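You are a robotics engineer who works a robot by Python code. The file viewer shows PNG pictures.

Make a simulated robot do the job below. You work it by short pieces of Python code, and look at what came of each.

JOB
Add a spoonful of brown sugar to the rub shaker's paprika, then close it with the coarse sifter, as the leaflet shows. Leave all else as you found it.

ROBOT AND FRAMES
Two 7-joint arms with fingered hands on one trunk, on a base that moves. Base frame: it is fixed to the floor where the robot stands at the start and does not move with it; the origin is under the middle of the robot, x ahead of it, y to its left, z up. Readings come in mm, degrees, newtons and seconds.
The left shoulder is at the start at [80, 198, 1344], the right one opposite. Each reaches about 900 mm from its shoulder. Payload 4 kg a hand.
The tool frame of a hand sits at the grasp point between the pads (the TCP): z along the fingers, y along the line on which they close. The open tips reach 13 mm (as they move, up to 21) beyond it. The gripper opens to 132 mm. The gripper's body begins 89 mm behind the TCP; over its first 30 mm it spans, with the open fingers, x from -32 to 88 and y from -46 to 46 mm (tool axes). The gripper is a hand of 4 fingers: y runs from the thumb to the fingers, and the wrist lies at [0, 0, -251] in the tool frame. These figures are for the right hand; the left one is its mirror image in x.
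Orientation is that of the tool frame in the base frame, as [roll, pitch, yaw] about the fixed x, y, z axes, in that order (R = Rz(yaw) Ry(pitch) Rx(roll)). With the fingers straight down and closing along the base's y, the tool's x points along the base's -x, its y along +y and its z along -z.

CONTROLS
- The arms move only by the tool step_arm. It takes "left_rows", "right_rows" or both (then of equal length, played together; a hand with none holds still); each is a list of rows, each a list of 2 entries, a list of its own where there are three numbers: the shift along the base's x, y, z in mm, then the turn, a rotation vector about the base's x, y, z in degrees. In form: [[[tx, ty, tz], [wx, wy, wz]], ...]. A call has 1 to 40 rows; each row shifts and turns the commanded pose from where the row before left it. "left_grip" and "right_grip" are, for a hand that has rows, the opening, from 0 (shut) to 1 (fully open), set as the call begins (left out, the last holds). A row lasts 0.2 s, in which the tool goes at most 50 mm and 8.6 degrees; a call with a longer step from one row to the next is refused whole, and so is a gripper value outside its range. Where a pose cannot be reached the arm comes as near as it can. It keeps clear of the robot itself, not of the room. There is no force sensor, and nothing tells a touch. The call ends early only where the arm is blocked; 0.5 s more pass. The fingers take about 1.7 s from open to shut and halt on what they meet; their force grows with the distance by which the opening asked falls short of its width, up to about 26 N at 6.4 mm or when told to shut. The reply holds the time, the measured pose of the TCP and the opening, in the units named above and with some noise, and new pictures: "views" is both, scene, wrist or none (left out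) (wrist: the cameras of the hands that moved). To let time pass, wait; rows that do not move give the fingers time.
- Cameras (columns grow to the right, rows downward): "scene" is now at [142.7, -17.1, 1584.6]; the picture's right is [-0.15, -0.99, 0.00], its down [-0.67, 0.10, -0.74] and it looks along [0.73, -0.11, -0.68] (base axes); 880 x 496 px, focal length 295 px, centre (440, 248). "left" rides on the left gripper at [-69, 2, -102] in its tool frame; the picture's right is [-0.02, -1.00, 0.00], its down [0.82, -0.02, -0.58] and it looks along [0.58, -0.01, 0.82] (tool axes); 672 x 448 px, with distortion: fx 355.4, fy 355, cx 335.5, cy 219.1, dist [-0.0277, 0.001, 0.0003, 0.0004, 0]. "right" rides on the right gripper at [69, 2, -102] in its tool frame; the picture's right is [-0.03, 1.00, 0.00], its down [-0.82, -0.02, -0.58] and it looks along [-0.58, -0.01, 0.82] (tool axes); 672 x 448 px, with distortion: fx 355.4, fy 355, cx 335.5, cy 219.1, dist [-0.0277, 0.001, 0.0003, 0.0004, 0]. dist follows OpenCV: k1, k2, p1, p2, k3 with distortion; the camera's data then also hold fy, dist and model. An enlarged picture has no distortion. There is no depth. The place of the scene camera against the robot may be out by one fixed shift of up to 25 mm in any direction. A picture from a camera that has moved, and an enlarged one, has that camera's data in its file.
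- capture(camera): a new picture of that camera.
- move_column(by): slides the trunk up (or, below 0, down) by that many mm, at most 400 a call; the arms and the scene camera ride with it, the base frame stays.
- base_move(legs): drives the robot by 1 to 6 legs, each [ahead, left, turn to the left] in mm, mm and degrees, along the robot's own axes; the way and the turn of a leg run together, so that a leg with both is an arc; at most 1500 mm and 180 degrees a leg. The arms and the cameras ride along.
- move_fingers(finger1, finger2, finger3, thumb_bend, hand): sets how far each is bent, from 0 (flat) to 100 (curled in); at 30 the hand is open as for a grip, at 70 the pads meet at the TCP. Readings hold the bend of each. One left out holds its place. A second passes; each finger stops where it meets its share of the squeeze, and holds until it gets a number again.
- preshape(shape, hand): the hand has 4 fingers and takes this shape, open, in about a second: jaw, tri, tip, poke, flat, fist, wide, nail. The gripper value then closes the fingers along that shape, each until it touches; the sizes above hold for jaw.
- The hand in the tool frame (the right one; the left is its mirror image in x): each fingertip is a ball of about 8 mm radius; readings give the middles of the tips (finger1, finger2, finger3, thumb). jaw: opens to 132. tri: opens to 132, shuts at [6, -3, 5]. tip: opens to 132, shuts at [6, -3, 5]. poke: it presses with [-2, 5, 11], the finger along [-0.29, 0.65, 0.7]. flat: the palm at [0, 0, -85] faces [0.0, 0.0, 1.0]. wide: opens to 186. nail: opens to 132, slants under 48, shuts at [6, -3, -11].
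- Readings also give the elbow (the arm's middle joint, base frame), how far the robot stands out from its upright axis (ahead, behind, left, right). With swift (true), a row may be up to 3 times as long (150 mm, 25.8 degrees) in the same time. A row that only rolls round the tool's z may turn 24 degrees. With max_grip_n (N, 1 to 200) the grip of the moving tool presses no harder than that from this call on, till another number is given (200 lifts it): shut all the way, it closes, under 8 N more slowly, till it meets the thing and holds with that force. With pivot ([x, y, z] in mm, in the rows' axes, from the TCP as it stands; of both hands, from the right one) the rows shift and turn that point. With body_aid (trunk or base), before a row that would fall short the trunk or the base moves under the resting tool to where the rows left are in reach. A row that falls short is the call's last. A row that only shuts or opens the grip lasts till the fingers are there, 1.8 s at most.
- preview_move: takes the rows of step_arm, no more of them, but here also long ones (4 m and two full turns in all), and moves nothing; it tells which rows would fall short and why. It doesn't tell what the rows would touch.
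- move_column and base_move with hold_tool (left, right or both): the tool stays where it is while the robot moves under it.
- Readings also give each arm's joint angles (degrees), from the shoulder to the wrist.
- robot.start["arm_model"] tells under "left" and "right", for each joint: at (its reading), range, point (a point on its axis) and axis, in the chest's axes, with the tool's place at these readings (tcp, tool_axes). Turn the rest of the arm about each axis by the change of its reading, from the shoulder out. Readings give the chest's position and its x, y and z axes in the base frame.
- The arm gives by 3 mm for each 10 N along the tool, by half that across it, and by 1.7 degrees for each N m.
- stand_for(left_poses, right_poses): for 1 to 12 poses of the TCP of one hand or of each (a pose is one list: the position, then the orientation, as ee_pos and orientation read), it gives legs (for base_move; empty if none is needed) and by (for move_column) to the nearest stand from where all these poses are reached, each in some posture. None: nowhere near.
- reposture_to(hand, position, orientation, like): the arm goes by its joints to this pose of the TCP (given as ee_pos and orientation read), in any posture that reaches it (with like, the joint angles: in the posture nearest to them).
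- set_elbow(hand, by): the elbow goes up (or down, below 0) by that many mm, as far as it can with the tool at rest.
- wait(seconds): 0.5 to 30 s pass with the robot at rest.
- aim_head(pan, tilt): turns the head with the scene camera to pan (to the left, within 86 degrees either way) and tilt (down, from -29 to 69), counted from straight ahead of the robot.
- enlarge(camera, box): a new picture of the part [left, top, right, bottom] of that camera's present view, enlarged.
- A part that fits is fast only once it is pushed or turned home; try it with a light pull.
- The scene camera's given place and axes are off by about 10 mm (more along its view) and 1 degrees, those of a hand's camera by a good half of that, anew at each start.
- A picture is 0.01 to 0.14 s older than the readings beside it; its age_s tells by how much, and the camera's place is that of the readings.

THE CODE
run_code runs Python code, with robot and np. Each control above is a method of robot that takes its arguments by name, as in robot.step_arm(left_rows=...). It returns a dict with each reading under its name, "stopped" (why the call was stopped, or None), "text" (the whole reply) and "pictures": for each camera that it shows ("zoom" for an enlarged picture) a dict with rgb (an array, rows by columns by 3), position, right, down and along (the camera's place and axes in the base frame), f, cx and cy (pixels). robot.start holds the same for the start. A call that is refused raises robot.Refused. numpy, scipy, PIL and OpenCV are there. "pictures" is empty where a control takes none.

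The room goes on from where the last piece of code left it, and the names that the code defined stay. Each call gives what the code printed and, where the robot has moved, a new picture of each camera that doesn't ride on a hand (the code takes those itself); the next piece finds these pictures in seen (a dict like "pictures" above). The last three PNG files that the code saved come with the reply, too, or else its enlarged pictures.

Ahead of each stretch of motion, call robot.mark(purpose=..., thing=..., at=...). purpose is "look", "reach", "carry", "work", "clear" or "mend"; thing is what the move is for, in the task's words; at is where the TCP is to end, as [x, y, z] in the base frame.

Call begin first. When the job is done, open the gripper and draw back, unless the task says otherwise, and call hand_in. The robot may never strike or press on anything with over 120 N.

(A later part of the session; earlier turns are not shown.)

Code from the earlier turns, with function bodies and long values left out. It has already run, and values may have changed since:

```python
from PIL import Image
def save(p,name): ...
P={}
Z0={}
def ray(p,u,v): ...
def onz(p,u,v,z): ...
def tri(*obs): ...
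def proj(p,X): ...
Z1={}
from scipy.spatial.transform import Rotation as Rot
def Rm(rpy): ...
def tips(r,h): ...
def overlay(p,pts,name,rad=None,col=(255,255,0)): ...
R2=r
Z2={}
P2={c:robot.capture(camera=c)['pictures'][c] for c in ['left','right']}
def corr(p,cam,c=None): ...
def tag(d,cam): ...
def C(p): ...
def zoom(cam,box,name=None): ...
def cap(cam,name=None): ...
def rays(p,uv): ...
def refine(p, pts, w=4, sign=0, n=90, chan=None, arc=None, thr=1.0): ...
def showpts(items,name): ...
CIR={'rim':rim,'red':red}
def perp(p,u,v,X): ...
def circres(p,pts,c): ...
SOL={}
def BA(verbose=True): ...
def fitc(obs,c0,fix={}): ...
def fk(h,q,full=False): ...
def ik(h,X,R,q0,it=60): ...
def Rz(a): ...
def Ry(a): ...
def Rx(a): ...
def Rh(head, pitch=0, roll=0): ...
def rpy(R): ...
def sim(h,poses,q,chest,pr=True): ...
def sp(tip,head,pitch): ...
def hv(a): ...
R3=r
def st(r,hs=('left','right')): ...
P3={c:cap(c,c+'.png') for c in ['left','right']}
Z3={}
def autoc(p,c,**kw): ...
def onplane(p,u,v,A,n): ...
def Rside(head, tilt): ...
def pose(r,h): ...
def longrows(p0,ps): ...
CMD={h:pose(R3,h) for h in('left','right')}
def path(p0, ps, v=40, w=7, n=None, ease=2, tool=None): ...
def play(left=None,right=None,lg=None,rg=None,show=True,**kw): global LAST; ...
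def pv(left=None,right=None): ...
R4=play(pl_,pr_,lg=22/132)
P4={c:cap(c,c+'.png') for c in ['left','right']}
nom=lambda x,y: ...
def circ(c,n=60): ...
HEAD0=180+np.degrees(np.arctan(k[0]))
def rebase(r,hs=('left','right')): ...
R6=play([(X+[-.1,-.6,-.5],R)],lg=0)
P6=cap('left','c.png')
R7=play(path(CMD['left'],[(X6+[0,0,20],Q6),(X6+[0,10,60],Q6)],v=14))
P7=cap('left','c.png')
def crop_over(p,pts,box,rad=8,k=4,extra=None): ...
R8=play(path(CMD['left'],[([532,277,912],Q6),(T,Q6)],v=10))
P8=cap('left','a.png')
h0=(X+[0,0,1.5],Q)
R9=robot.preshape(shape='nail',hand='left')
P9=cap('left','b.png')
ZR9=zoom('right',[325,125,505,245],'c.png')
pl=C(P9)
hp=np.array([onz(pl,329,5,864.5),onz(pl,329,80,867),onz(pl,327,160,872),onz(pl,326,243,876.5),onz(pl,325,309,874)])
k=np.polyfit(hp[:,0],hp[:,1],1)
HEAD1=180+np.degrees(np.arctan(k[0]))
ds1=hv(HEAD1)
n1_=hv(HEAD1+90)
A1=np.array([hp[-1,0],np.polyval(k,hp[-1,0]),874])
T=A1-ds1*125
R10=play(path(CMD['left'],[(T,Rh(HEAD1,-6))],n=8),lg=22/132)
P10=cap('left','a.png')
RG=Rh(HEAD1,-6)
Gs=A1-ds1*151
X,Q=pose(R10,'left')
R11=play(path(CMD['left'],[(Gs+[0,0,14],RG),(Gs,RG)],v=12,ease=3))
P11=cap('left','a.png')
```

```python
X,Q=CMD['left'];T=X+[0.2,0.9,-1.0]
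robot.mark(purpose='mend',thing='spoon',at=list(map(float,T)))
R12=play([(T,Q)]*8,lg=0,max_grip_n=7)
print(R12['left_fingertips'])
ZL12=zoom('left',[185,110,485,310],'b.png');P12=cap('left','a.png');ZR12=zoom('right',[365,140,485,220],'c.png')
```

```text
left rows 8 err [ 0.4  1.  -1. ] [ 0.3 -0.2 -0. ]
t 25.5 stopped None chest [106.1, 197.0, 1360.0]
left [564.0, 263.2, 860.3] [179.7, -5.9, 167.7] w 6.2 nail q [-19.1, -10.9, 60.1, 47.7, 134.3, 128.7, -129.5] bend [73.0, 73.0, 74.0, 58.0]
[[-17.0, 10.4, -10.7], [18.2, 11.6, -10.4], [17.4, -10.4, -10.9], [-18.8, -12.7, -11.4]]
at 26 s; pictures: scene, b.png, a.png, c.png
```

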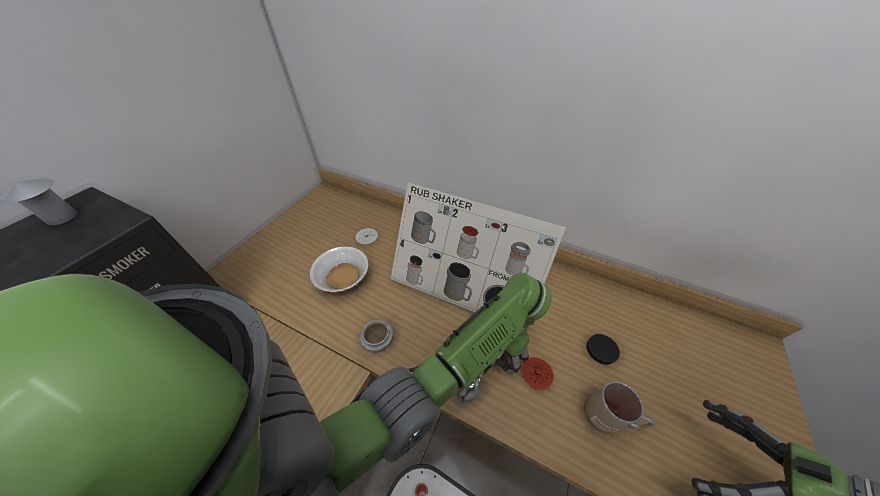

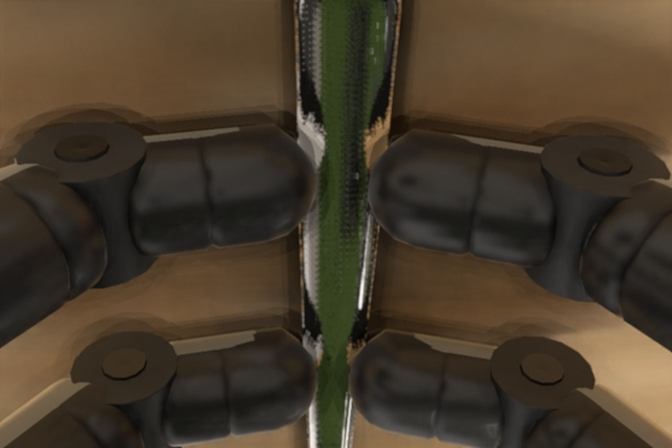

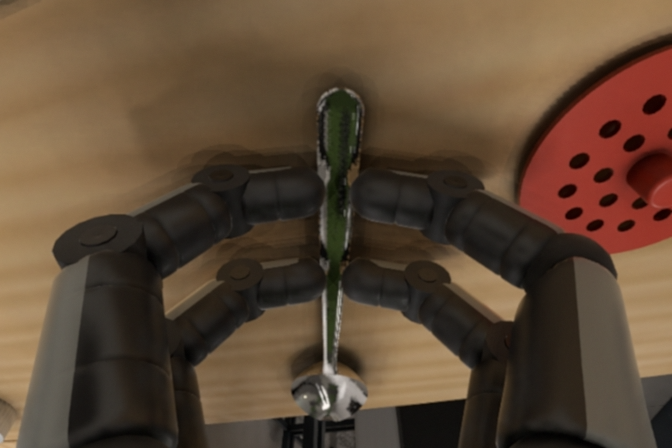

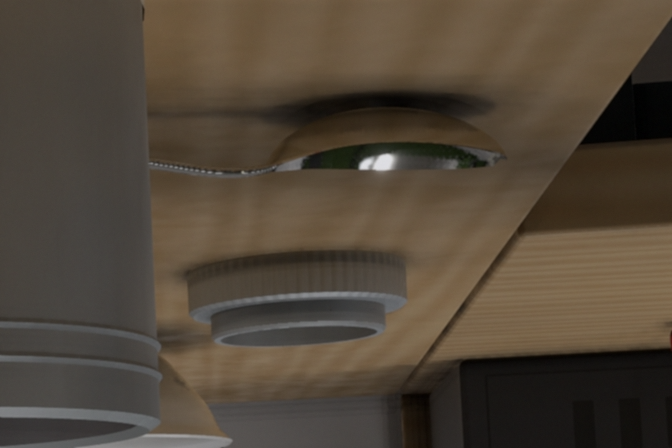

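```python
X,Q=CMD['left']
robot.mark(purpose='carry',thing='spoon',at=list(map(float,X+[0,0,24])))
R13=play(path(CMD['left'],[(X+[0,0,24],Q)],v=7))
print(R13['left_fingertips'])
ZL13=zoom('left',[185,110,485,310],'b.png');P13=cap('left','a.png');ZR13=zoom('right',[365,140,485,220],'c.png')
```

```text
left rows 6 err [1.3 1.8 1. ] [ 0.2 -0.5  0.1]
t 27.1 stopped None chest [106.1, 197.0, 1360.0]
left [564.9, 264.0, 886.3] [179.7, -5.6, 167.8] w 6.2 nail q [-19.0, -12.3, 64.7, 47.4, 131.2, 133.3, -132.7] bend [73.0, 73.0, 74.0, 58.0]
[[-17.0, 10.4, -10.7], [18.2, 11.6, -10.4], [17.4, -10.4, -10.9], [-18.8, -12.7, -11.4]]
at 27 s; pictures: scene, b.png, a.png, c.png
```

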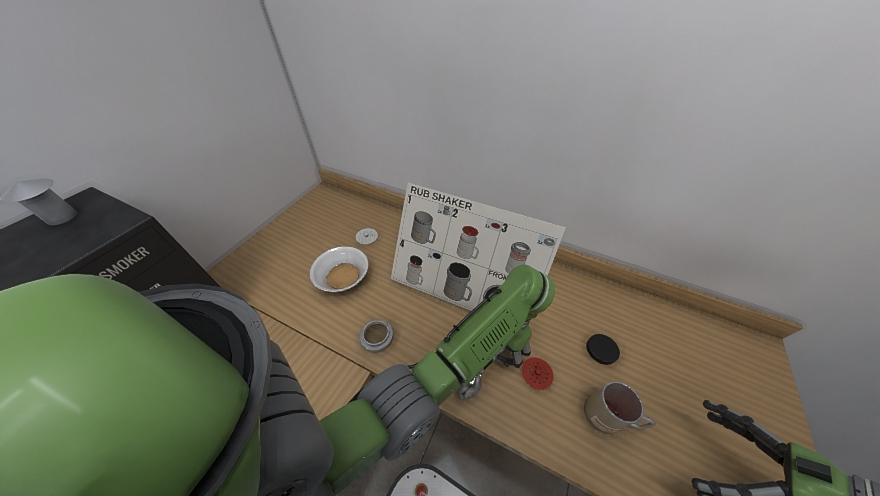

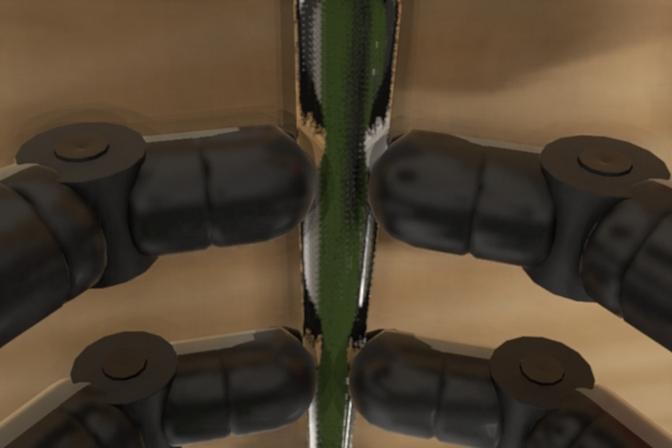

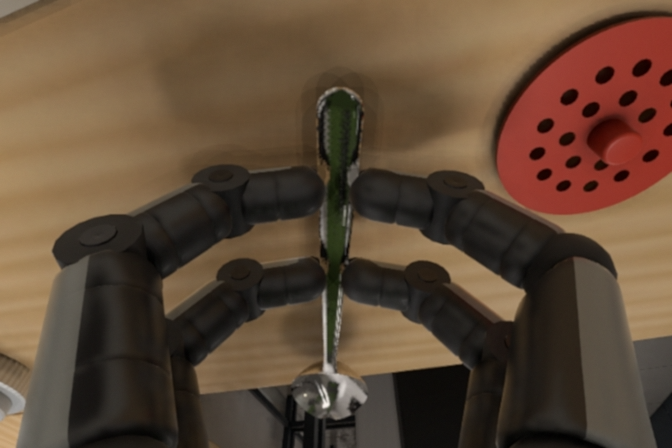

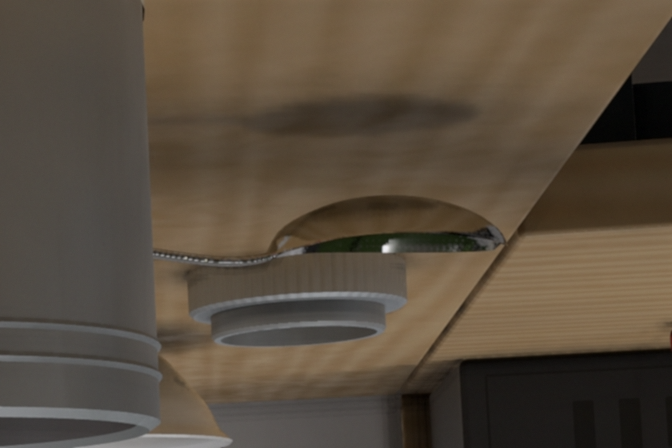

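```python
X,Q=pose(R13,'left')
tp=tri((C(ZR13),506,243),(C(P13),329,419));nk=tri((C(ZR13),275,255),(C(P13),330,374));print(tp,nk)
TIP=Q.T@(tp[0]-X);NECK=Q.T@(nk[0]-X);print(TIP,NECK)
for uv in [(155,254),(200,260),(240,263),(290,226),(330,205),(385,195),(440,203),(480,220)]:
    print(uv,Q.T@(onplane(ZR13,*uv,tp[0],Q[:,1])-X))
Zb=zoom('scene',[300,235,380,298],'a.png')
Zrb=zoom('right',[325,180,435,253],'b.png')
print(proj(C(Zrb),[[550-84,770,915],[550-40,770,861]]))
```

```text
(array([416.29, 295.83, 897.56]), [0.3, 0.3]) (array([478.53, 282.13, 899.54]), [0.3, 0.3])
[152.35  -0.31   3.63] [89.12 -0.51 -4.56]
(155, 254) [56.86 -0.31 -7.05]
(200, 260) [69.09 -0.31 -7.72]
(240, 263) [79.95 -0.31 -7.7 ]
(290, 226) [93.05 -0.31  3.38]
(330, 205) [103.7   -0.31   9.96]
(385, 195) [118.64  -0.31  13.88]
(440, 203) [133.85  -0.31  12.89]
(480, 220) [145.05  -0.31   9.11]
[[500.48 235.66]
 [399.8  125.06]]
at 27 s; pictures: a.png, b.png
```

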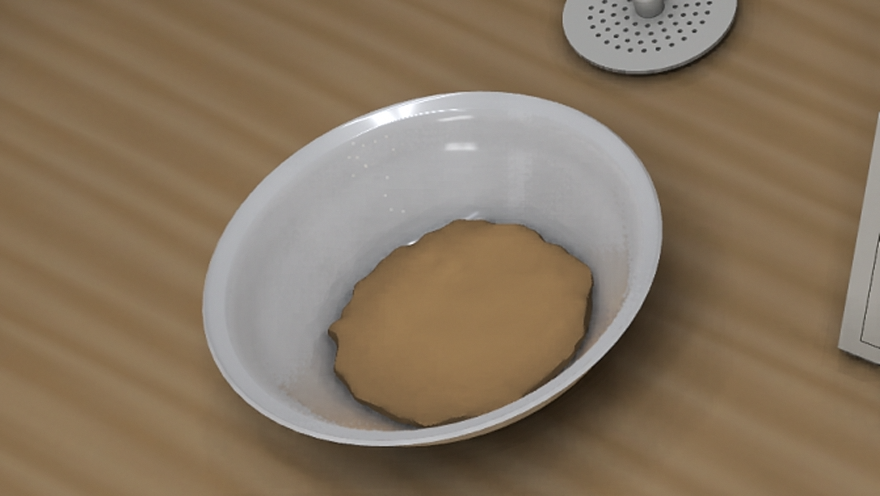

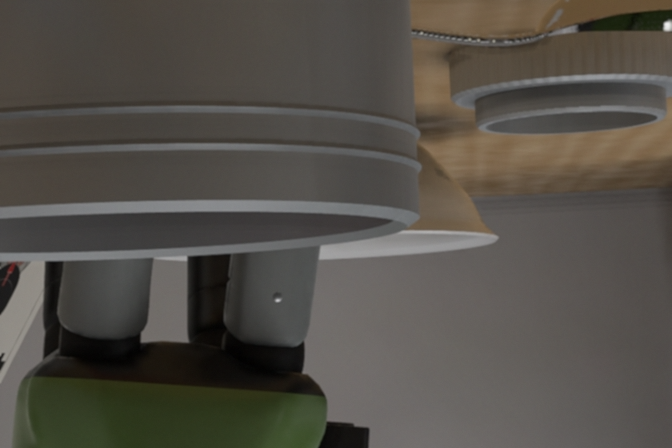

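```python
Bc=np.array([*SOL['bowl'][:2],0.])
vd=Bc-np.r_[C(Zrb)['position'][:2],0];vd/=np.linalg.norm(vd)
for uv in [(497,238),(485,224),(470,198),(452,176),(435,158),(421,145)]:
    Xp=onplane(Zrb,*uv,Bc,vd);print(uv,round(np.linalg.norm((Xp-Bc)[:2]),1),round(Xp[2],1))
sug=[(Zb,[(330,331),(360,282),(410,246),(455,221),(490,222),(540,237),(591,270),(590,310),(570,360),(480,415),(425,426),(360,400),(336,365)]),
(Z0['bowl'],[(259,355),(285,300),(335,252),(385,205),(450,176),(515,167),(551,172)]),
(Z2['bowl2'],[(306,312),(330,275),(385,238),(430,220),(480,224),(543,260),(541,305)])]
print(fitc(sug,[550,770,880,50]))
print(tri((C(Z0['bowl']),259,355),(C(Z2['bowl2']),306,312),(C(Z1['bowl']),309,202),(C(Zb),329,331),(C(Z3['bowl']),264,339)))
PIT0=-np.degrees(np.arctan2(TIP[2]-NECK[2],TIP[0]-NECK[0]));print('level at pitch',PIT0)
def spn(tip,head,th,roll=0):
    R=Rh(head,th+PIT0,roll);return (np.array(tip,float)-R@TIP,R)
def bp(a,z,head,th): return spn(Bc+a*hv(head)+[0,0,z],head,th)
CH=np.array(R13['chest position']);SHc=np.array([*SOL['rim'][:2],0.])
for hb in (215,230):
  for ch in (CH,CH-[0,0,50]):
    print(hb,ch)
    ps=[([580,400,990],Rh(185,0)),bp(-10,935,hb,42),bp(-12,868,hb,42),bp(38,871,hb,33),bp(50,900,hb,18),bp(50,925,hb,8),bp(55,945,hb,2),spn([480,400,990],215,2),spn(SHc+[0,0,990]+15*hv(215),215,2),spn(SHc+[0,0,955],180,65)]
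    sim('left',ps,R13['left_joint angles'],ch)
```

```text
(497, 238) 82.4 915.9
(485, 224) 77.2 909.1
(470, 198) 70.8 896.7
(452, 176) 63.0 886.0
(435, 158) 55.5 877.2
(421, 145) 49.3 870.8
(array([548.71, 766.16, 879.09,  48.56]), 1.41)
(array([520.01, 808.87, 877.24]), [0.9, 0.8, 0.2, 0.4, 0.4])
level at pitch -7.38041278026784
215 [ 106.1  197.  1360. ]
[580. 400. 990.] [   1.  -23.   86.   50.  121.  147. -145.] 0.0 elb [ 284.  396. 1160.]
[ 659.  846. 1025.] [  46.   17.   47.   47.  159.   91. -128.] 0.0 elb [ 335.  550. 1158.]
[661. 848. 958.] [  46.   17.   39.   45.  164.   80. -124.] 0.0 elb [ 331.  546. 1138.]
[630. 826. 940.] [  46.   15.   43.   43.  158.   91. -128.] 0.0 elb [ 328.  543. 1141.]
[631. 827. 932.] [  45.   36.   32.   25.  151.  100. -131.] 0.0 elb [ 376.  584. 1197.]
[633. 829. 930.] [  44.   72.   -8.   16.  151.   96. -128.] 0.1 elb [ 420.  622. 1268.]
[629. 826. 934.] [  44.   73.  -11.   21.  147.  103. -131.] 15.8 elb [ 419.  619. 1261.]
[604. 487. 979.] [  14.   -3.   64.   51.  109.  163. -141.] 0.0 elb [ 337.  431. 1144.]
[667.  89. 979.] [-30.  45.  10.  52. 131. 140. -78.] 0.0 elb [ 425.  255. 1175.]
[ 633.   11. 1086.] [-58.  16.  20.  87. 102. 103. -76.] 0.0 elb [ 277.  246. 1084.]
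215 [ 106.1  197.  1310. ]
[580. 400. 990.] [   1.  -22.   94.   45.  110.  159. -156.] 0.0 elb [ 292.  396. 1136.]
[ 659.  846. 1025.] [  46.   21.   44.   53.  155.  102. -131.] 0.0 elb [ 344.  559. 1117.]
[661. 848. 958.] [  46.   20.   38.   53.  159.   91. -128.] 0.0 elb [ 336.  551. 1092.]
[630. 826. 940.] [  46.   18.   42.   51.  153.  103. -132.] 0.0 elb [ 334.  548. 1096.]
[631. 827. 932.] [  45.   36.   34.   32.  145.  111. -136.] 0.0 elb [ 376.  584. 1151.]
[633. 829. 930.] [  44.   59.   14.   17.  145.  110. -135.] 0.0 elb [ 412.  614. 1213.]
[629. 826. 934.] [  44.   83.  -15.   15.  146.  106. -132.] 9.0 elb [ 427.  627. 1260.]
[604. 487. 979.] [  18.   83.  -15.   15.  143.  135. -123.] 175.2 elb [ 503.  501. 1260.]
[667.  89. 979.] [-31.  83. -15.  15. 143. 117. -63.] 175.1 elb [ 472.  220. 1260.]
[ 633.   11. 1086.] [-62.  83. -15.  15.  84. 109. -43.] 174.4 elb [ 340.   97. 1260.]
230 [ 106.1  197.  1360. ]
[580. 400. 990.] [   1.  -23.   86.   50.  121.  147. -145.] 0.0 elb [ 284.  396. 1160.]
[ 635.  872. 1025.] [  46.   17.   46.   48.  150.   91. -113.] 0.0 elb [ 336.  549. 1156.]
[637. 874. 958.] [  46.   18.   38.   46.  155.   80. -108.] 0.0 elb [ 332.  545. 1136.]
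[612. 845. 940.] [  46.   16.   42.   44.  151.   91. -113.] 0.0 elb [ 329.  542. 1139.]
[613. 846. 932.] [  46.   37.   31.   26.  149.  100. -117.] 0.0 elb [ 371.  589. 1195.]
[615. 848. 930.] [  47.   74.  -12.   19.  151.   96. -115.] 0.9 elb [ 410.  631. 1266.]
[612. 844. 934.] [  47.   72.  -14.   27.  147.  105. -120.] 17.7 elb [ 406.  628. 1251.]
[604. 487. 979.] [  14.   42.  -16.   83.  118.  153. -132.] 92.4 elb [ 399.  447. 1102.]
[667.  89. 979.] [-30.  57. -16.  67. 128. 144. -80.] 93.5 elb [ 426.  254. 1167.]
[ 633.   11. 1086.] [-58.  32. -12. 105. 101. 106. -79.] 0.0 elb [ 280.  241. 1073.]
230 [ 106.1  197.  1310. ]
[580. 400. 990.] [   1.  -22.   94.   45.  110.  159. -156.] 0.0 elb [ 292.  396. 1136.]
[ 635.  872. 1025.] [  46.   22.   43.   54.  146.  102. -118.] 0.0 elb [ 345.  559. 1115.]
[637. 874. 958.] [  46.   20.   37.   54.  151.   91. -113.] 0.0 elb [ 337.  550. 1090.]
[612. 845. 940.] [  46.   18.   40.   52.  146.  103. -118.] 0.0 elb [ 335.  548. 1093.]
[613. 846. 932.] [  46.   37.   32.   33.  143.  112. -123.] 0.0 elb [ 372.  590. 1149.]
[615. 848. 930.] [  47.   60.   13.   18.  145.  110. -122.] 0.0 elb [ 403.  625. 1213.]
[612. 844. 934.] [  47.   77.  -10.   20.  144.  111. -122.] 7.5 elb [ 413.  636. 1240.]
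[604. 487. 979.] [  14.   -5.   83.   35.  108.  164. -142.] 0.0 elb [ 337.  431. 1144.]
[667.  89. 979.] [-30.  43.  24.  45. 124. 150. -84.] 0.0 elb [ 429.  253. 1153.]
[ 633.   11. 1086.] [-58.  13.  35.  80. 100. 108. -82.] 0.0 elb [ 283.  235. 1062.]
at 27 s; pictures: none, as the robot has not moved
```

```python
def sh(a,z,head,th): return spn(SHc+a*hv(head)+[0,0,z],head,th)
hb=275
go=[spn([448,410,940],198,8),spn([510,620,950],240,25),bp(0,935,hb-3,40),bp(-12,900,hb,43)]
scoop=[bp(-12,868,hb,43),bp(36,871,hb,34),bp(48,890,hb,20),bp(50,915,hb,8),bp(50,940,hb,3)]
carry=[spn([520,540,950],255,1),spn([510,250,975],235,1),sh(20,990,215,2)]
dump=[sh(12,981,200,20),sh(6,970,183,38),sh(2,960,163,65),sh(0,957,152,88)]
sim('left',go+scoop+carry+dump,R13['left_joint angles'],CH)
rebase(R13,['left'])
full=path(CMD['left'],go+scoop+carry+dump,tool=TIP,n=40,ease=0)
pv(go+scoop+carry+dump)
```

```text
[593. 457. 945.] [   9.  -17.   73.   53.  128.  138. -133.] 0.0 elb [ 293.  411. 1135.]
[ 582.  745. 1000.] [  38.    0.   61.   54.  132.  122. -112.] 0.0 elb [ 315.  498. 1143.]
[ 545.  896. 1020.] [ 45.  18.  45.  47. 123. 106. -80.] 0.0 elb [ 340.  549. 1157.]
[538. 903. 992.] [ 45.  17.  41.  48. 122. 100. -73.] 0.0 elb [ 336.  544. 1143.]
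[538. 903. 960.] [ 45.  18.  37.  47. 124.  95. -69.] 0.0 elb [ 334.  542. 1133.]
[541. 868. 943.] [ 45.  17.  39.  46. 128. 103. -73.] 0.0 elb [ 333.  541. 1136.]
[541. 869. 927.] [ 49.  29.  34.  35. 137. 108. -79.] 0.0 elb [ 346.  581. 1167.]
[541. 872. 920.] [ 53.  45.  21.  23. 145. 108. -83.] 0.0 elb [ 358.  625. 1209.]
[541. 871. 932.] [ 55.  55.  14.  18. 148. 109. -85.] 0.0 elb [ 363.  644. 1237.]
[559. 687. 937.] [  40.    7.   63.   30.  135.  133. -103.] 0.0 elb [ 331.  517. 1169.]
[597. 375. 962.] [  0. -14.  78.  43. 129. 144. -90.] 0.0 elb [ 311.  395. 1156.]
[663.  87. 979.] [-31.  36.  38.  26. 140. 127. -69.] 0.0 elb [ 418.  257. 1214.]
[ 682.   57. 1018.] [-39.  34.  43.  27. 128. 121. -75.] 0.0 elb [ 393.  228. 1220.]
[ 678.   17. 1051.] [-46.  21.  52.  38. 122. 110. -80.] 0.0 elb [ 345.  226. 1190.]
[ 628.  -11. 1091.] [-55.  -7.  59.  66. 122.  83. -78.] 0.0 elb [ 261.  286. 1117.]
[ 573.    1. 1108.] [-59. -26.  50.  87. 120.  50. -59.] 0.0 elb [ 200.  371. 1071.]
every row is in reach
left fingertips at the last pose, as now bent (base frame): [[571.0, 13.0, 1127.0], [565.0, 16.0, 1091.0], [556.0, -2.0, 1091.0], [560.0, -7.0, 1127.0]]
at 27 s; pictures: scene
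```

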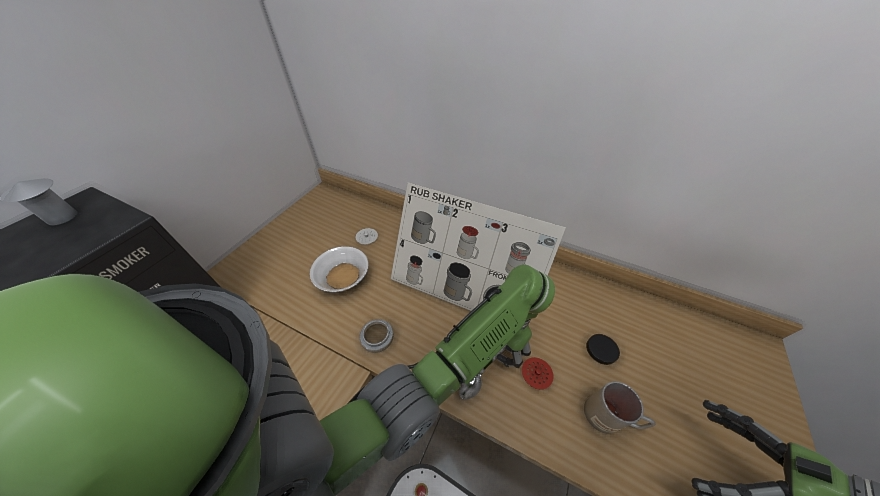

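```python
p=path(CMD['left'],go,tool=TIP,v=38,w=6,ease=3)
P_=np.array([x for x,_ in p]);T_=np.array([x+R@TIP for x,R in p]);print(np.c_[P_,T_].round()[::2])
robot.mark(purpose='carry',thing='spoon',at=list(map(float,p[-1][0])))
R14=play(p)
X,Q=pose(R14,'left');print('tip',X+Q@TIP)
P14=cap('left','a.png');Z14=zoom('scene',[290,225,400,300],'b.png');ZR14=zoom('right',[325,180,435,253],'c.png')
```

```text
[[ 567.  272.  889.  418.  300.  900.]
 [ 576.  314.  905.  424.  324.  913.]
 [ 586.  382.  928.  435.  364.  930.]
 [ 592.  452.  944.  447.  407.  940.]
 [ 595.  524.  957.  461.  453.  944.]
 [ 595.  595.  970.  476.  503.  947.]
 [ 591.  666.  985.  492.  556.  949.]
 [ 584.  733.  997.  507.  610.  950.]
 [ 574.  793. 1007.  523.  662.  949.]
 [ 563.  846. 1015.  538.  712.  946.]
 [ 550.  887. 1020.  549.  758.  939.]
 [ 540.  902. 1000.  549.  779.  910.]]
left rows 24 err [-1.9 -0.5 -1.7] [-0.  -0.  -0.4]
t 33.0 stopped None chest [107.4, 200.0, 1353.7]
left [536.0, 902.4, 990.0] [180.0, 35.6, -85.4] w 6.1 nail q [44.6, 17.0, 40.5, 50.9, 122.2, 101.3, -74.6] bend [73.0, 74.0, 73.0, 58.0]
tip [546.07 781.05 898.36]
at 33 s; pictures: scene, a.png, b.png, c.png
```

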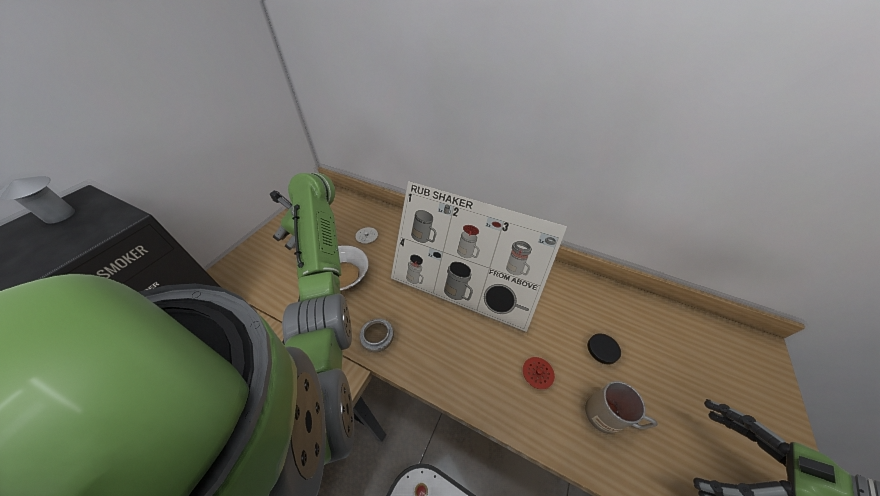

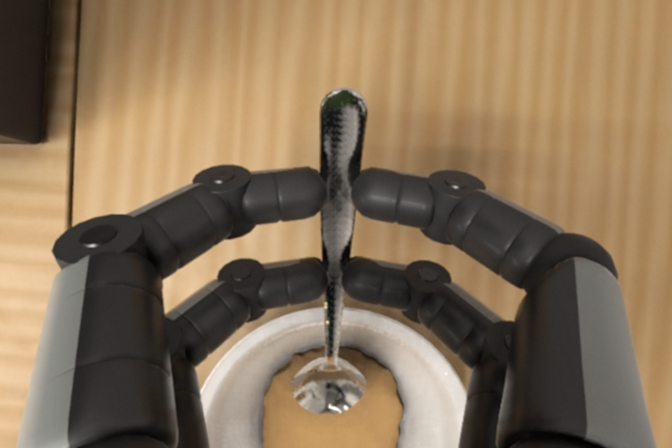

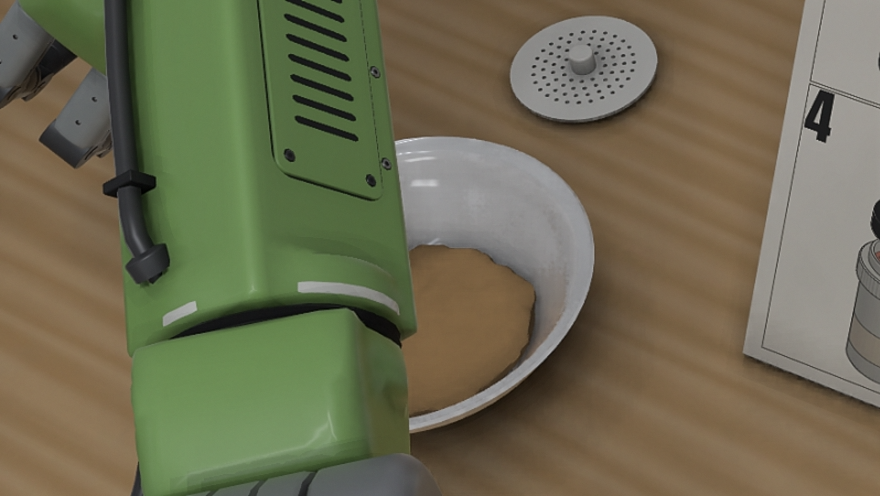

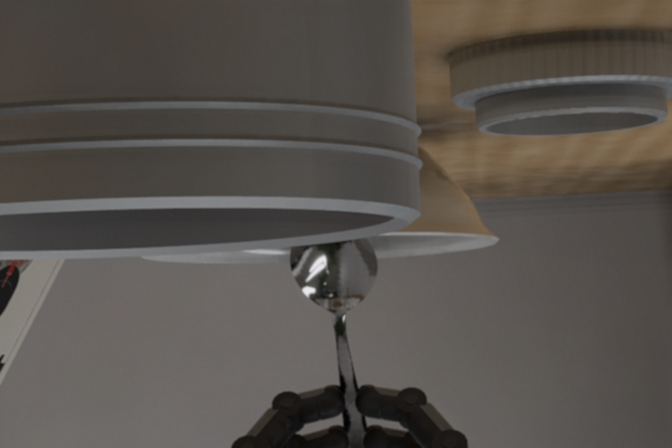

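```python
ZL14=zoom('left',[190,255,480,448],'b.png')
def cr(p,b,k): return np.array(Image.fromarray(p['rgb']).crop(b).resize(((b[2]-b[0])*k,(b[3]-b[1])*k),Image.BICUBIC))
Image.fromarray(np.hstack([cr(q,(280,330,380,430),5) for q in (P12,P13,P14)])).save('a.png')
showpts([(ZL14,proj(C(ZL14),np.vstack([circ(SOL['bowl'],120),circ([549.8,769.7,879,49],60)])))],'c.png')
```

```text
at 33 s; pictures: b.png, a.png, c.png
```

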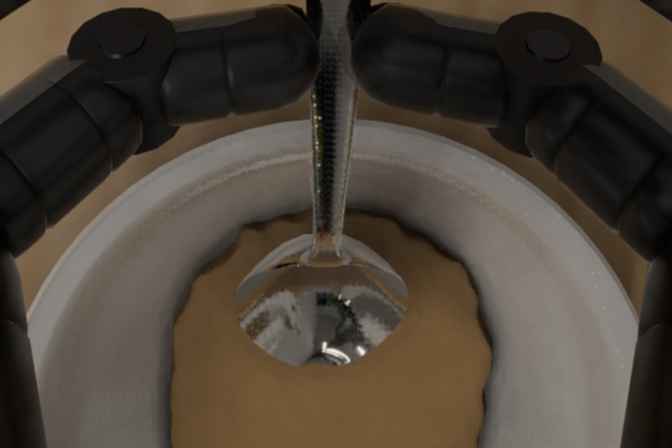

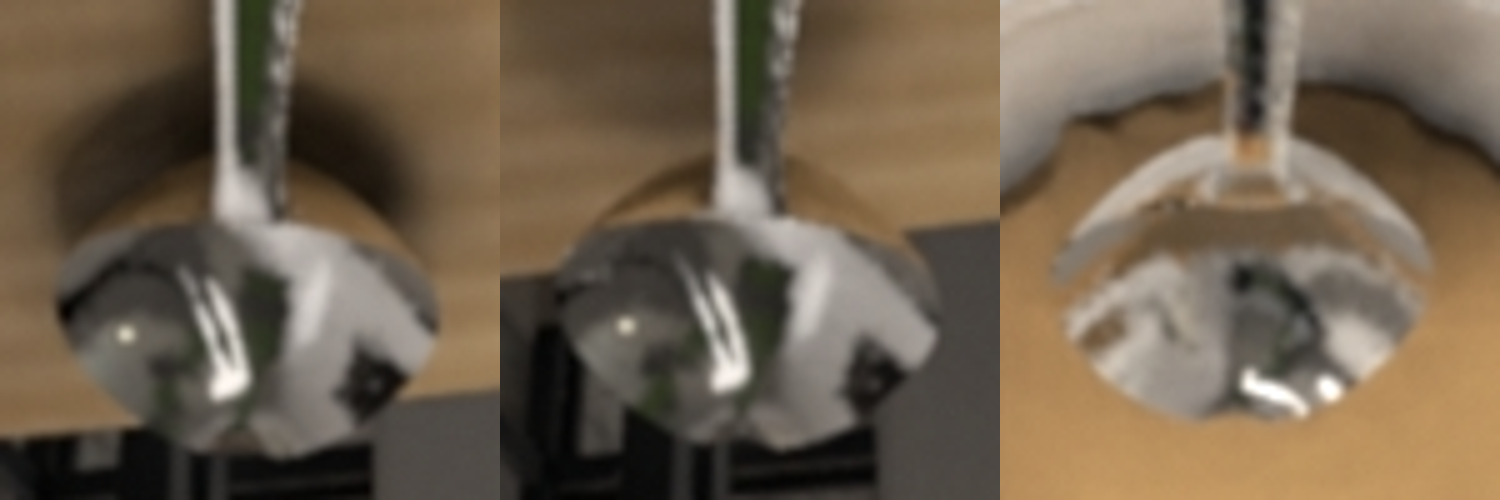

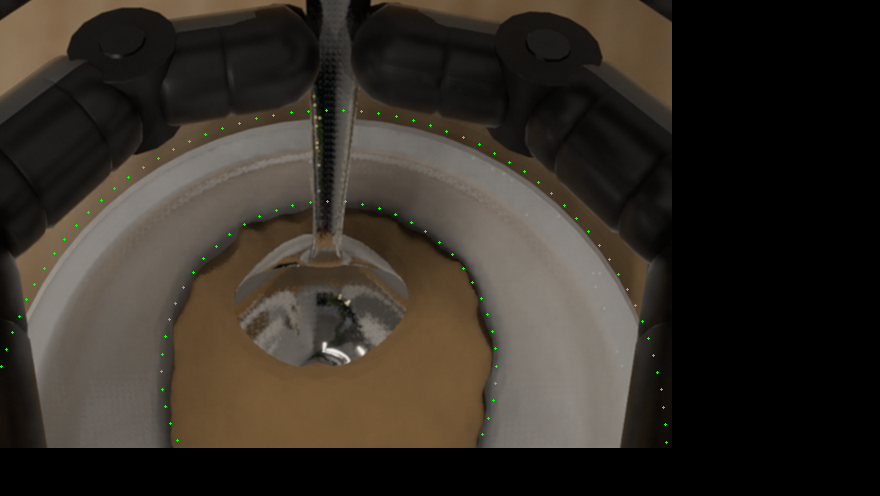

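```python
nb=(ZL14,refine(ZL14,[(30,312),(80,228),(150,172),(240,133),(300,121),(380,122),(460,143),(540,188),(600,247),(635,305),(340,119)],sign=-1,w=5,n=200,arc=lambda u,v:v<305 and not(295<u<365) and not(120<u<180) and not (490<u<550)))
CIR['bowl'].append(nb);BA(False);print(SOL['bowl'],SOL['rim'],SOL['ring'],SOL['red'],len(nb[1]),fitc([nb],SOL['bowl'],{3:83.9}))
def tip_tool(p,r,u,v,L=152.3):
    X,Q=pose(r,'left');o,d=ray(C(p),u,v);o=Q.T@(o-X);d=Q.T@d;return o+d*(L-o[0])/d[0]
t13=tip_tool(P13,R13,329,419);t14=tip_tool(P14,R14,329,414);print(t13,t14)
prof=np.array([(152.3,3.6),(145,9.1),(133.9,12.9),(118.6,13.9),(103.7,10),(93,3.4),(89,-3.5),(80,-6.7),(69,-6.7),(57,-6),(35,-5)])
prof[:,1]+=(t14[2]-t13[2])*(prof[:,0]+18)/170
TIP=np.array([152.3,-.3,prof[0,1]]);PIT0=-8.4
Bc=np.array([*SOL['bowl'][:2],0.])
wall=np.array([(0,866.5),(25,866.5),(38,869),(46,874),(52,880),(59.5,888.7),(67,899),(73,911),(77,915),(84,915),(85,861),(300,861)])
sp_pts=np.c_[prof[:,0],0*prof[:,0],prof[:,1]]
fing=np.array([[x,y,z] for x in(-27,-18,-9,9,18,27) for y,z in((0,0),(20,-2),(35,-5),(-20,-2),(-35,-5))])
def clear(ps):
    for X,R in ps:
        o=[]
        for pts in(sp_pts,fing):
            W=X+pts@R.T;rr=np.linalg.norm((W-Bc)[:,:2],axis=1);o.append((W[:,2]-np.interp(rr,wall[:,0],wall[:,1])).min())
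        t=X+R@TIP;print(round((t-Bc)@hv(hb),1),round(t[2],1),round(rpy(R)[1]-PIT0,1),np.round(o,1))
scoop=[bp(-12,880,hb,43),bp(-6,869,hb,43),bp(12,868.5,hb,41),bp(28,869.5,hb,37),bp(40,873.5,hb,32),bp(48,882,hb,26),bp(53,894,hb,20),bp(55,908,hb,13),bp(54,922,hb,7),bp(50,936,hb,2)]
X,Q=pose(R14,'left');CMD['left']=((X+CMD['left'][0])/2*0+X,Q)
ps_=path(CMD['left'],scoop,tool=TIP,v=7.5,w=2.5,ease=2);print(len(ps_));clear(ps_);pv(ps_)
```

```text
{'scene': [-0.09, 0.53, -0.07, 4.42, -1.35, -4.72, 2.03, 3.3, 11.49], 'left': [0.52, -0.08, 0.51, 1.42, -1.07, -3.63], 'right': [-0.17, -0.52, 0.94, 8.39, 1.73, 0.73]}
sd [0.04 0.04 0.03 1.14 5.   5.08 0.65 1.19 7.15 0.32 0.22 0.16 0.67 0.98 0.87 0.09 0.12 0.09 0.81 0.6  0.85] [1.1 0.6 1.6]
[550.17 768.42 915.32  83.74] [555.14  10.21 964.96  34.9 ] [449.84 560.76 888.11  30.9 ] [570.46 162.81 865.42  38.02] 55 (array([550.26, 768.03, 914.22,  83.9 ]), 0.04)
[152.3   -0.06   4.67] [152.3   -0.73   4.21]
25
-12.7 896.7 43.8 [ 30.  110.9]
-12.5 892.6 43.5 [ 25.7 106.2]
-12.3 886.1 43.1 [19.2 99.1]
-11.9 879.1 43.0 [12.2 91.8]
-9.4 872.2 43.0 [ 5.3 85. ]
-3.4 868.8 42.9 [ 1.9 81.4]
4.9 868.6 42.0 [ 1.5 79.5]
13.6 868.5 40.7 [ 1.3 77.2]
22.5 869.0 38.6 [ 1.4 27.2]
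30.4 869.9 36.2 [ 1.9 16.1]
36.5 871.8 33.8 [ 2.9 14.9]
41.1 874.2 31.3 [ 3.3 14.4]
44.7 877.5 28.9 [ 4.3 12.4]
47.6 881.3 26.4 [ 5.7 10.8]
50.0 885.7 24.0 [7.7 9.8]
52.1 890.8 21.5 [10.7  9.4]
53.4 895.8 19.1 [14.2  8.8]
54.3 900.6 16.7 [17.9  7.9]
54.9 905.4 14.2 [22.1  7.2]
54.9 910.7 11.8 [27.3  6.7]
54.6 916.3 9.3 [33.3  6.6]
54.0 922.3 6.9 [33.3  6.9]
52.5 928.9 4.4 [32.6  7.7]
50.9 933.6 2.8 [31.8  8.6]
50.0 936.0 2.0 [31.2  9.1]
every row is in reach
left fingertips at the last pose, as now bent (base frame): [[529.0, 887.0, 932.0], [533.0, 851.0, 936.0], [554.0, 853.0, 936.0], [552.0, 889.0, 931.0]]
at 33 s; pictures: scene
```

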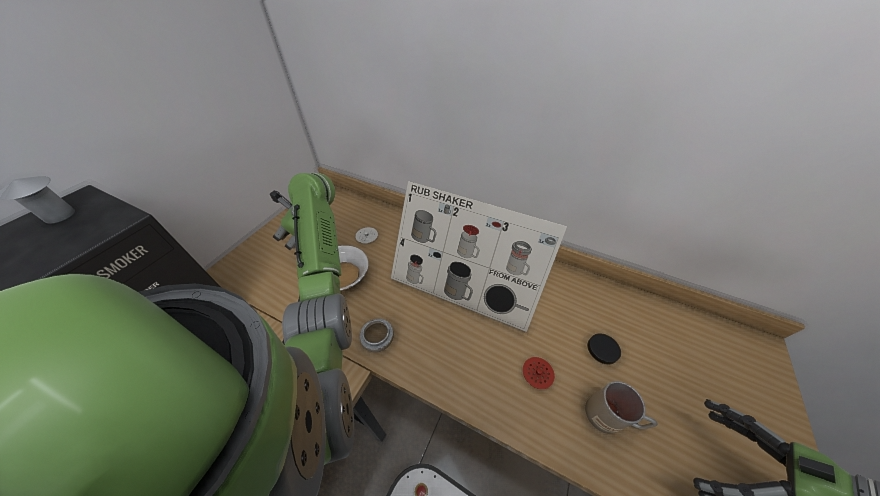

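```python
def camR(p):
    R=np.stack([p['right'],p['down'],p['along']],1).astype(float);U,_,Vt=np.linalg.svd(R);return U@Vt
CT={}
for h,prs in(('left',[(P['left'],robot.start),(P2['left'],R2),(P3['left'],R3),(P4['left'],R4),(P6,R6),(P7,R7),(P8,R8),(P9,R9),(P10,R10),(P11,R11),(P12,R12),(P13,R13),(P14,R14)]),('right',[(P['right'],robot.start),(P2['right'],R2),(P3['right'],R3),(P4['right'],R4),(ZR12,R12),(ZR13,R13),(ZR9,R9)])):
    ts=[];rs=[]
    for p,r in prs:
        X,Q=pose(r,h);ts.append(Q.T@(p['position']-X));rs.append(Q.T@camR(p))
    rm_=Rot.from_matrix(np.array(rs)).mean()
    print(h,np.c_[np.array(ts),(Rot.from_matrix(np.array(rs))*rm_.inv()).as_rotvec(degrees=True)].round(1))
    CT[h]=(np.median(ts,0),rm_.as_matrix())
print(CT)
def toolpose(p):
    t,R=CT[p['cam']];Q=camR(p)@R.T;return p['position']-Q@t,Q
def now(h,n=4):
    ps=[toolpose(cap(h)) for _ in range(n)]
    return np.mean([x for x,_ in ps],0),Rot.from_matrix(np.array([q for _,q in ps])).mean().as_matrix()
for i in range(4):
    X,Q=toolpose(cap('left'));print(X,rpy(Q))
```

```text
left [[ -66.9    1.4 -101.2   -0.    -0.1    0.1]
 [ -68.5    1.3 -101.5    0.     0.1    0. ]
 [ -67.9    0.7 -102.2   -0.    -0.1   -0. ]
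 [ -69.9    2.8 -101.3   -0.1   -0.1    0.1]
 [ -68.3    2.1 -102.     0.    -0.    -0.1]
 [ -69.9    4.2 -100.1    0.1    0.    -0.1]
 [ -67.8    2.5 -102.1   -0.    -0.1   -0.2]
 [ -69.2    1.7 -100.6   -0.1   -0.    -0.1]
 [ -70.4    1.8 -101.2    0.1    0.1    0. ]
 [ -70.6    1.4 -100.9    0.     0.    -0. ]
 [ -69.5    1.3 -103.    -0.1   -0.     0. ]
 [ -70.6    1.4 -100.7    0.1    0.2    0.1]
 [ -67.7    0.7 -103.4    0.1    0.     0.1]]
right [[  69.8    1.6 -100.6    0.1   -0.     0.1]
 [  69.3   -1.4 -101.1   -0.    -0.    -0.1]
 [  70.1    0.5 -101.9    0.1    0.    -0. ]
 [  68.     1.5 -101.    -0.2    0.1   -0. ]
 [  70.2    2.8 -102.    -0.    -0.1    0. ]
 [  70.2    2.8 -102.    -0.    -0.1    0. ]
 [  70.1    3.  -102.1    0.1    0.     0. ]]
{'left': (array([ -69.23,    1.41, -101.26]), array([[-0.03,  0.82,  0.58],
       [-1.  , -0.02, -0.02],
       [-0.  , -0.58,  0.82]])), 'right': (array([  70.06,    1.62, -101.86]), array([[-0.03, -0.82, -0.58],
       [ 1.  , -0.02, -0.01],
       [-0.  , -0.58,  0.82]]))}
[536.88 899.92 990.86] [179.99  35.58 -85.52]
[536.88 899.92 990.86] [179.99  35.58 -85.52]
[536.88 899.92 990.86] [179.99  35.58 -85.52]
[536.88 899.92 990.86] [179.99  35.58 -85.52]
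at 33 s; pictures: none, as the robot has not moved
```

```python
def toolcam(p):
    # picture with its camera placed in the tool frame (calibrated)
    t,R=CT[p['cam']];q=dict(p);q.update(position=t,right=R[:,0],down=R[:,1],along=R[:,2]);return corr(q,p['cam'])
def tip_tool(p,u,v,L=152.3):
    o,d=ray(toolcam(p),u,v);return o+d*(L-o[0])/d[0]
t13=tip_tool(P13,329,419.3);t14=tip_tool(P14,329,414);print(t13,t14)
prof=np.array([(152.3,3.6),(145,9.1),(133.9,12.9),(118.6,13.9),(103.7,10),(93,3.4),(89,-3.5),(80,-6.7),(69,-6.7),(57,-6),(35,-5)])
prof[:,1]+=(t14[2]-3.6)*(prof[:,0]+18)/170
TIP=np.array([152.3,-.3,prof[0,1]]);sp_pts=np.c_[prof[:,0],0*prof[:,0],prof[:,1]]
CMD['left']=(np.array([536.5,901.1,990.6]),pose(R14,'left')[1])
scoop=[bp(-12,880,hb,43),bp(-6,869,hb,43),bp(12,868.5,hb,41),bp(28,869.5,hb,37),bp(40,873.5,hb,32),bp(48,882,hb,26),bp(53,894,hb,20),bp(55,909,hb,13),bp(54,923,hb,7),bp(50,937,hb,2)]
ps_=path(CMD['left'],scoop,tool=TIP,v=7.5,w=2.5,ease=2)
robot.mark(purpose='work',thing='spoonful of brown sugar',at=list(map(float,ps_[-1][0])))
R15=play(ps_)
P15=cap('left','a.png');ZL15=zoom('left',[190,255,480,448],'b.png');Z15=zoom('scene',[290,215,400,300],'c.png')
```

```text
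[152.3   -0.34   3.97] [152.3   -0.31   7.2 ]
left rows 25 err [ 1.   2.3 -1.3] [ 0.  -0.   0.2]
t 38.5 stopped None chest [107.5, 199.9, 1355.3]
left [542.0, 872.5, 925.9] [-180.0, -6.4, -84.8] w 5.6 nail q [54.7, 58.9, 9.1, 17.6, 148.7, 110.0, -85.5] bend [73.0, 73.0, 74.0, 58.0]
at 39 s; pictures: scene, a.png, b.png, c.png
```

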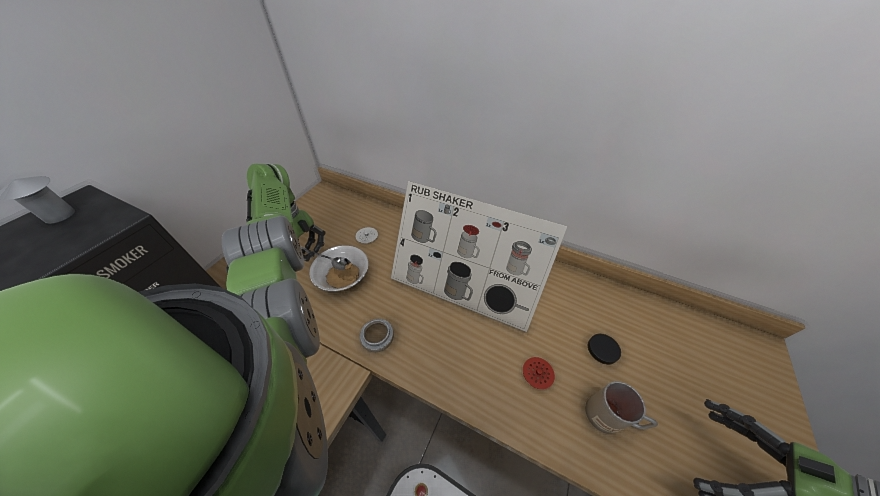

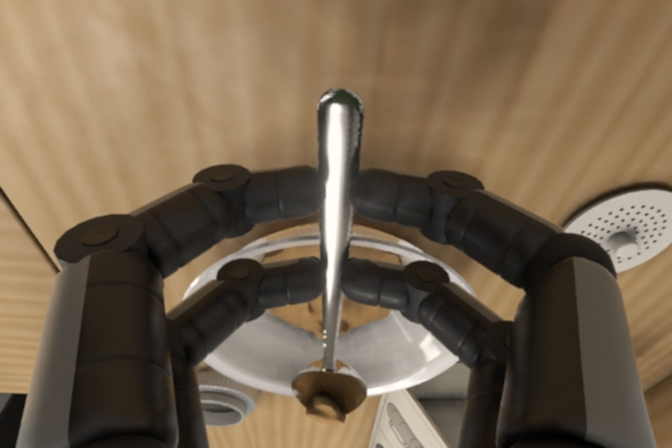

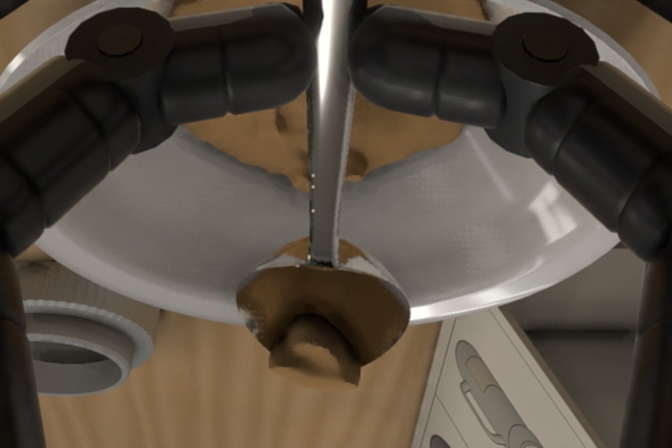

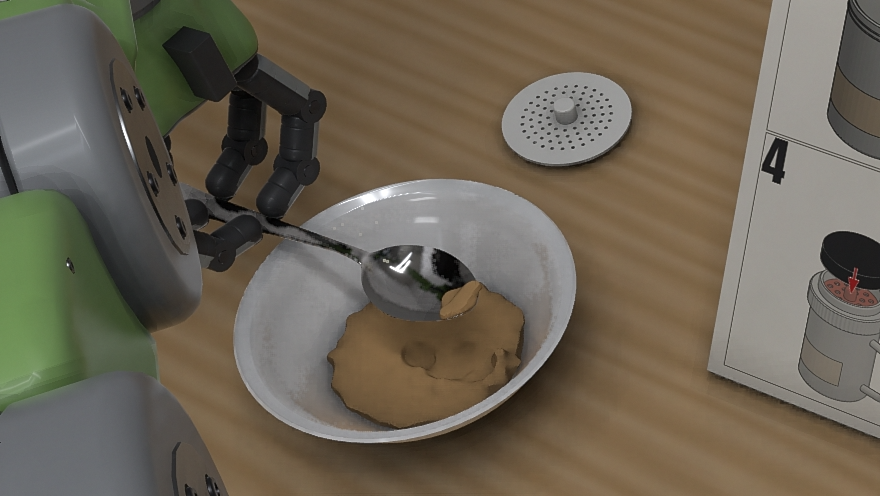

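```python
Z15b=zoom('scene',[318,250,368,292],'a.png')
ZR15=zoom('right',[325,180,435,253],'b.png')
ZL15b=zoom('left',[260,280,410,380],'c.png')
print(fitc([autoc(Z15,SOL['bowl'],sign=-1,w=8,arc=lambda u,v:v<300 and u>330)],SOL['bowl'],{2:SOL['bowl'][2],3:SOL['bowl'][3]}))
```

```text
(array([550.17, 768.46, 915.32,  83.74]), 0.14)
at 39 s; pictures: a.png, b.png, c.png
```

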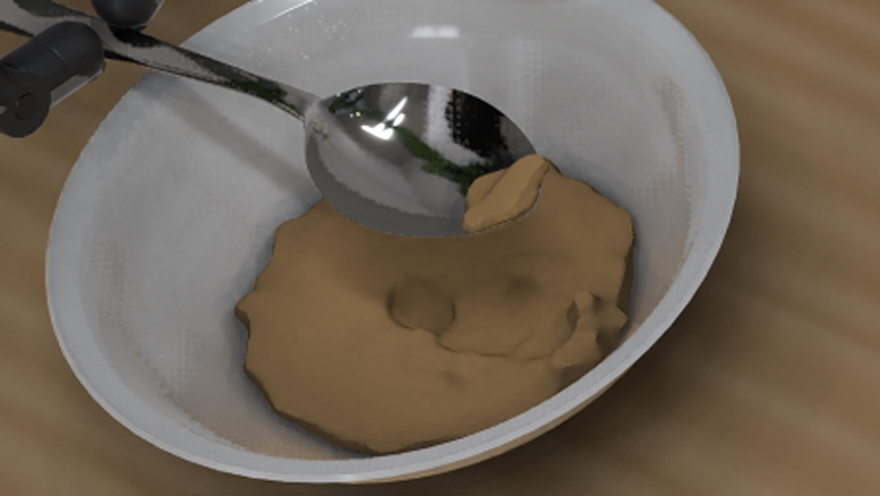

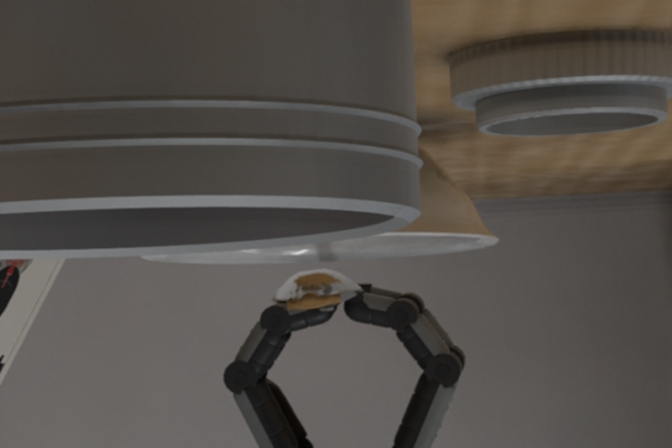

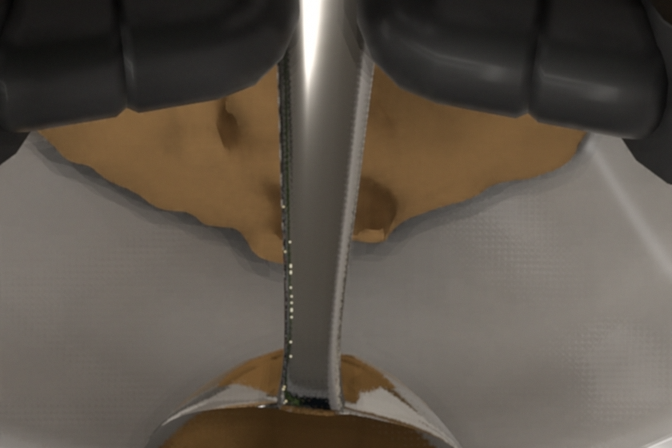

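```python
q=C(Z15b)
for z in(868,873,878,883): print(z,[(onz(q,*uv,z)-Bc)[:2].round(1).tolist() for uv in[(420,305),(390,300),(453,318),(445,347),(530,358),(585,297),(627,318),(520,284)]])
print(tri((q,585,297),(C(ZL15b),372,235)),tri((q,627,318),(C(ZL15b),275,262)),tri((q,585,297),(C(ZL15b),275,262)),tri((q,627,318),(C(ZL15b),372,235)))
X,Q=CMD['left']
print('neck',Q.T@(tri((q,308,122),(C(ZL15),322,265))[0]-X))
a=np.array(Image.fromarray(Z15b['rgb'])).astype(float);a=np.clip((a-40)*2,0,255).astype(np.uint8)
Image.fromarray(a).crop((220,130,660,470)).resize((1320,1020),Image.BICUBIC).save('a.png')
Image.fromarray(np.hstack([cr(q_,(280,330,380,430),5) for q_ in (P13,P14,P15)])).save('b.png')
```

```text
868 [[-1.4, 6.2], [-4.1, 14.1], [-0.3, -4.0], [-8.3, -8.5], [0.0, -29.6], [22.0, -28.9], [22.2, -42.7], [16.7, -11.5]]
873 [[-3.6, 2.7], [-6.3, 10.4], [-2.5, -7.5], [-10.4, -11.9], [-2.2, -32.9], [19.6, -32.2], [19.9, -46.0], [14.4, -15.0]]
878 [[-5.8, -0.9], [-8.4, 6.8], [-4.6, -11.0], [-12.5, -15.4], [-4.4, -36.2], [17.3, -35.6], [17.6, -49.2], [12.1, -18.5]]
883 [[-7.9, -4.5], [-10.6, 3.2], [-6.8, -14.5], [-14.6, -18.9], [-6.5, -39.6], [15.0, -38.9], [15.2, -52.4], [9.8, -21.9]]
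(array([564.02, 727.98, 885.26]), [0.1, 0.1]) (array([556.13, 713.64, 885.69]), [7.4, 7.4]) (array([554.54, 723.59, 891.04]), [6.3, 6.3]) (array([566.05, 718.09, 879.57]), [0.9, 0.9])
neck [86.57  1.   -3.57]
at 39 s; pictures: a.png, b.png
```

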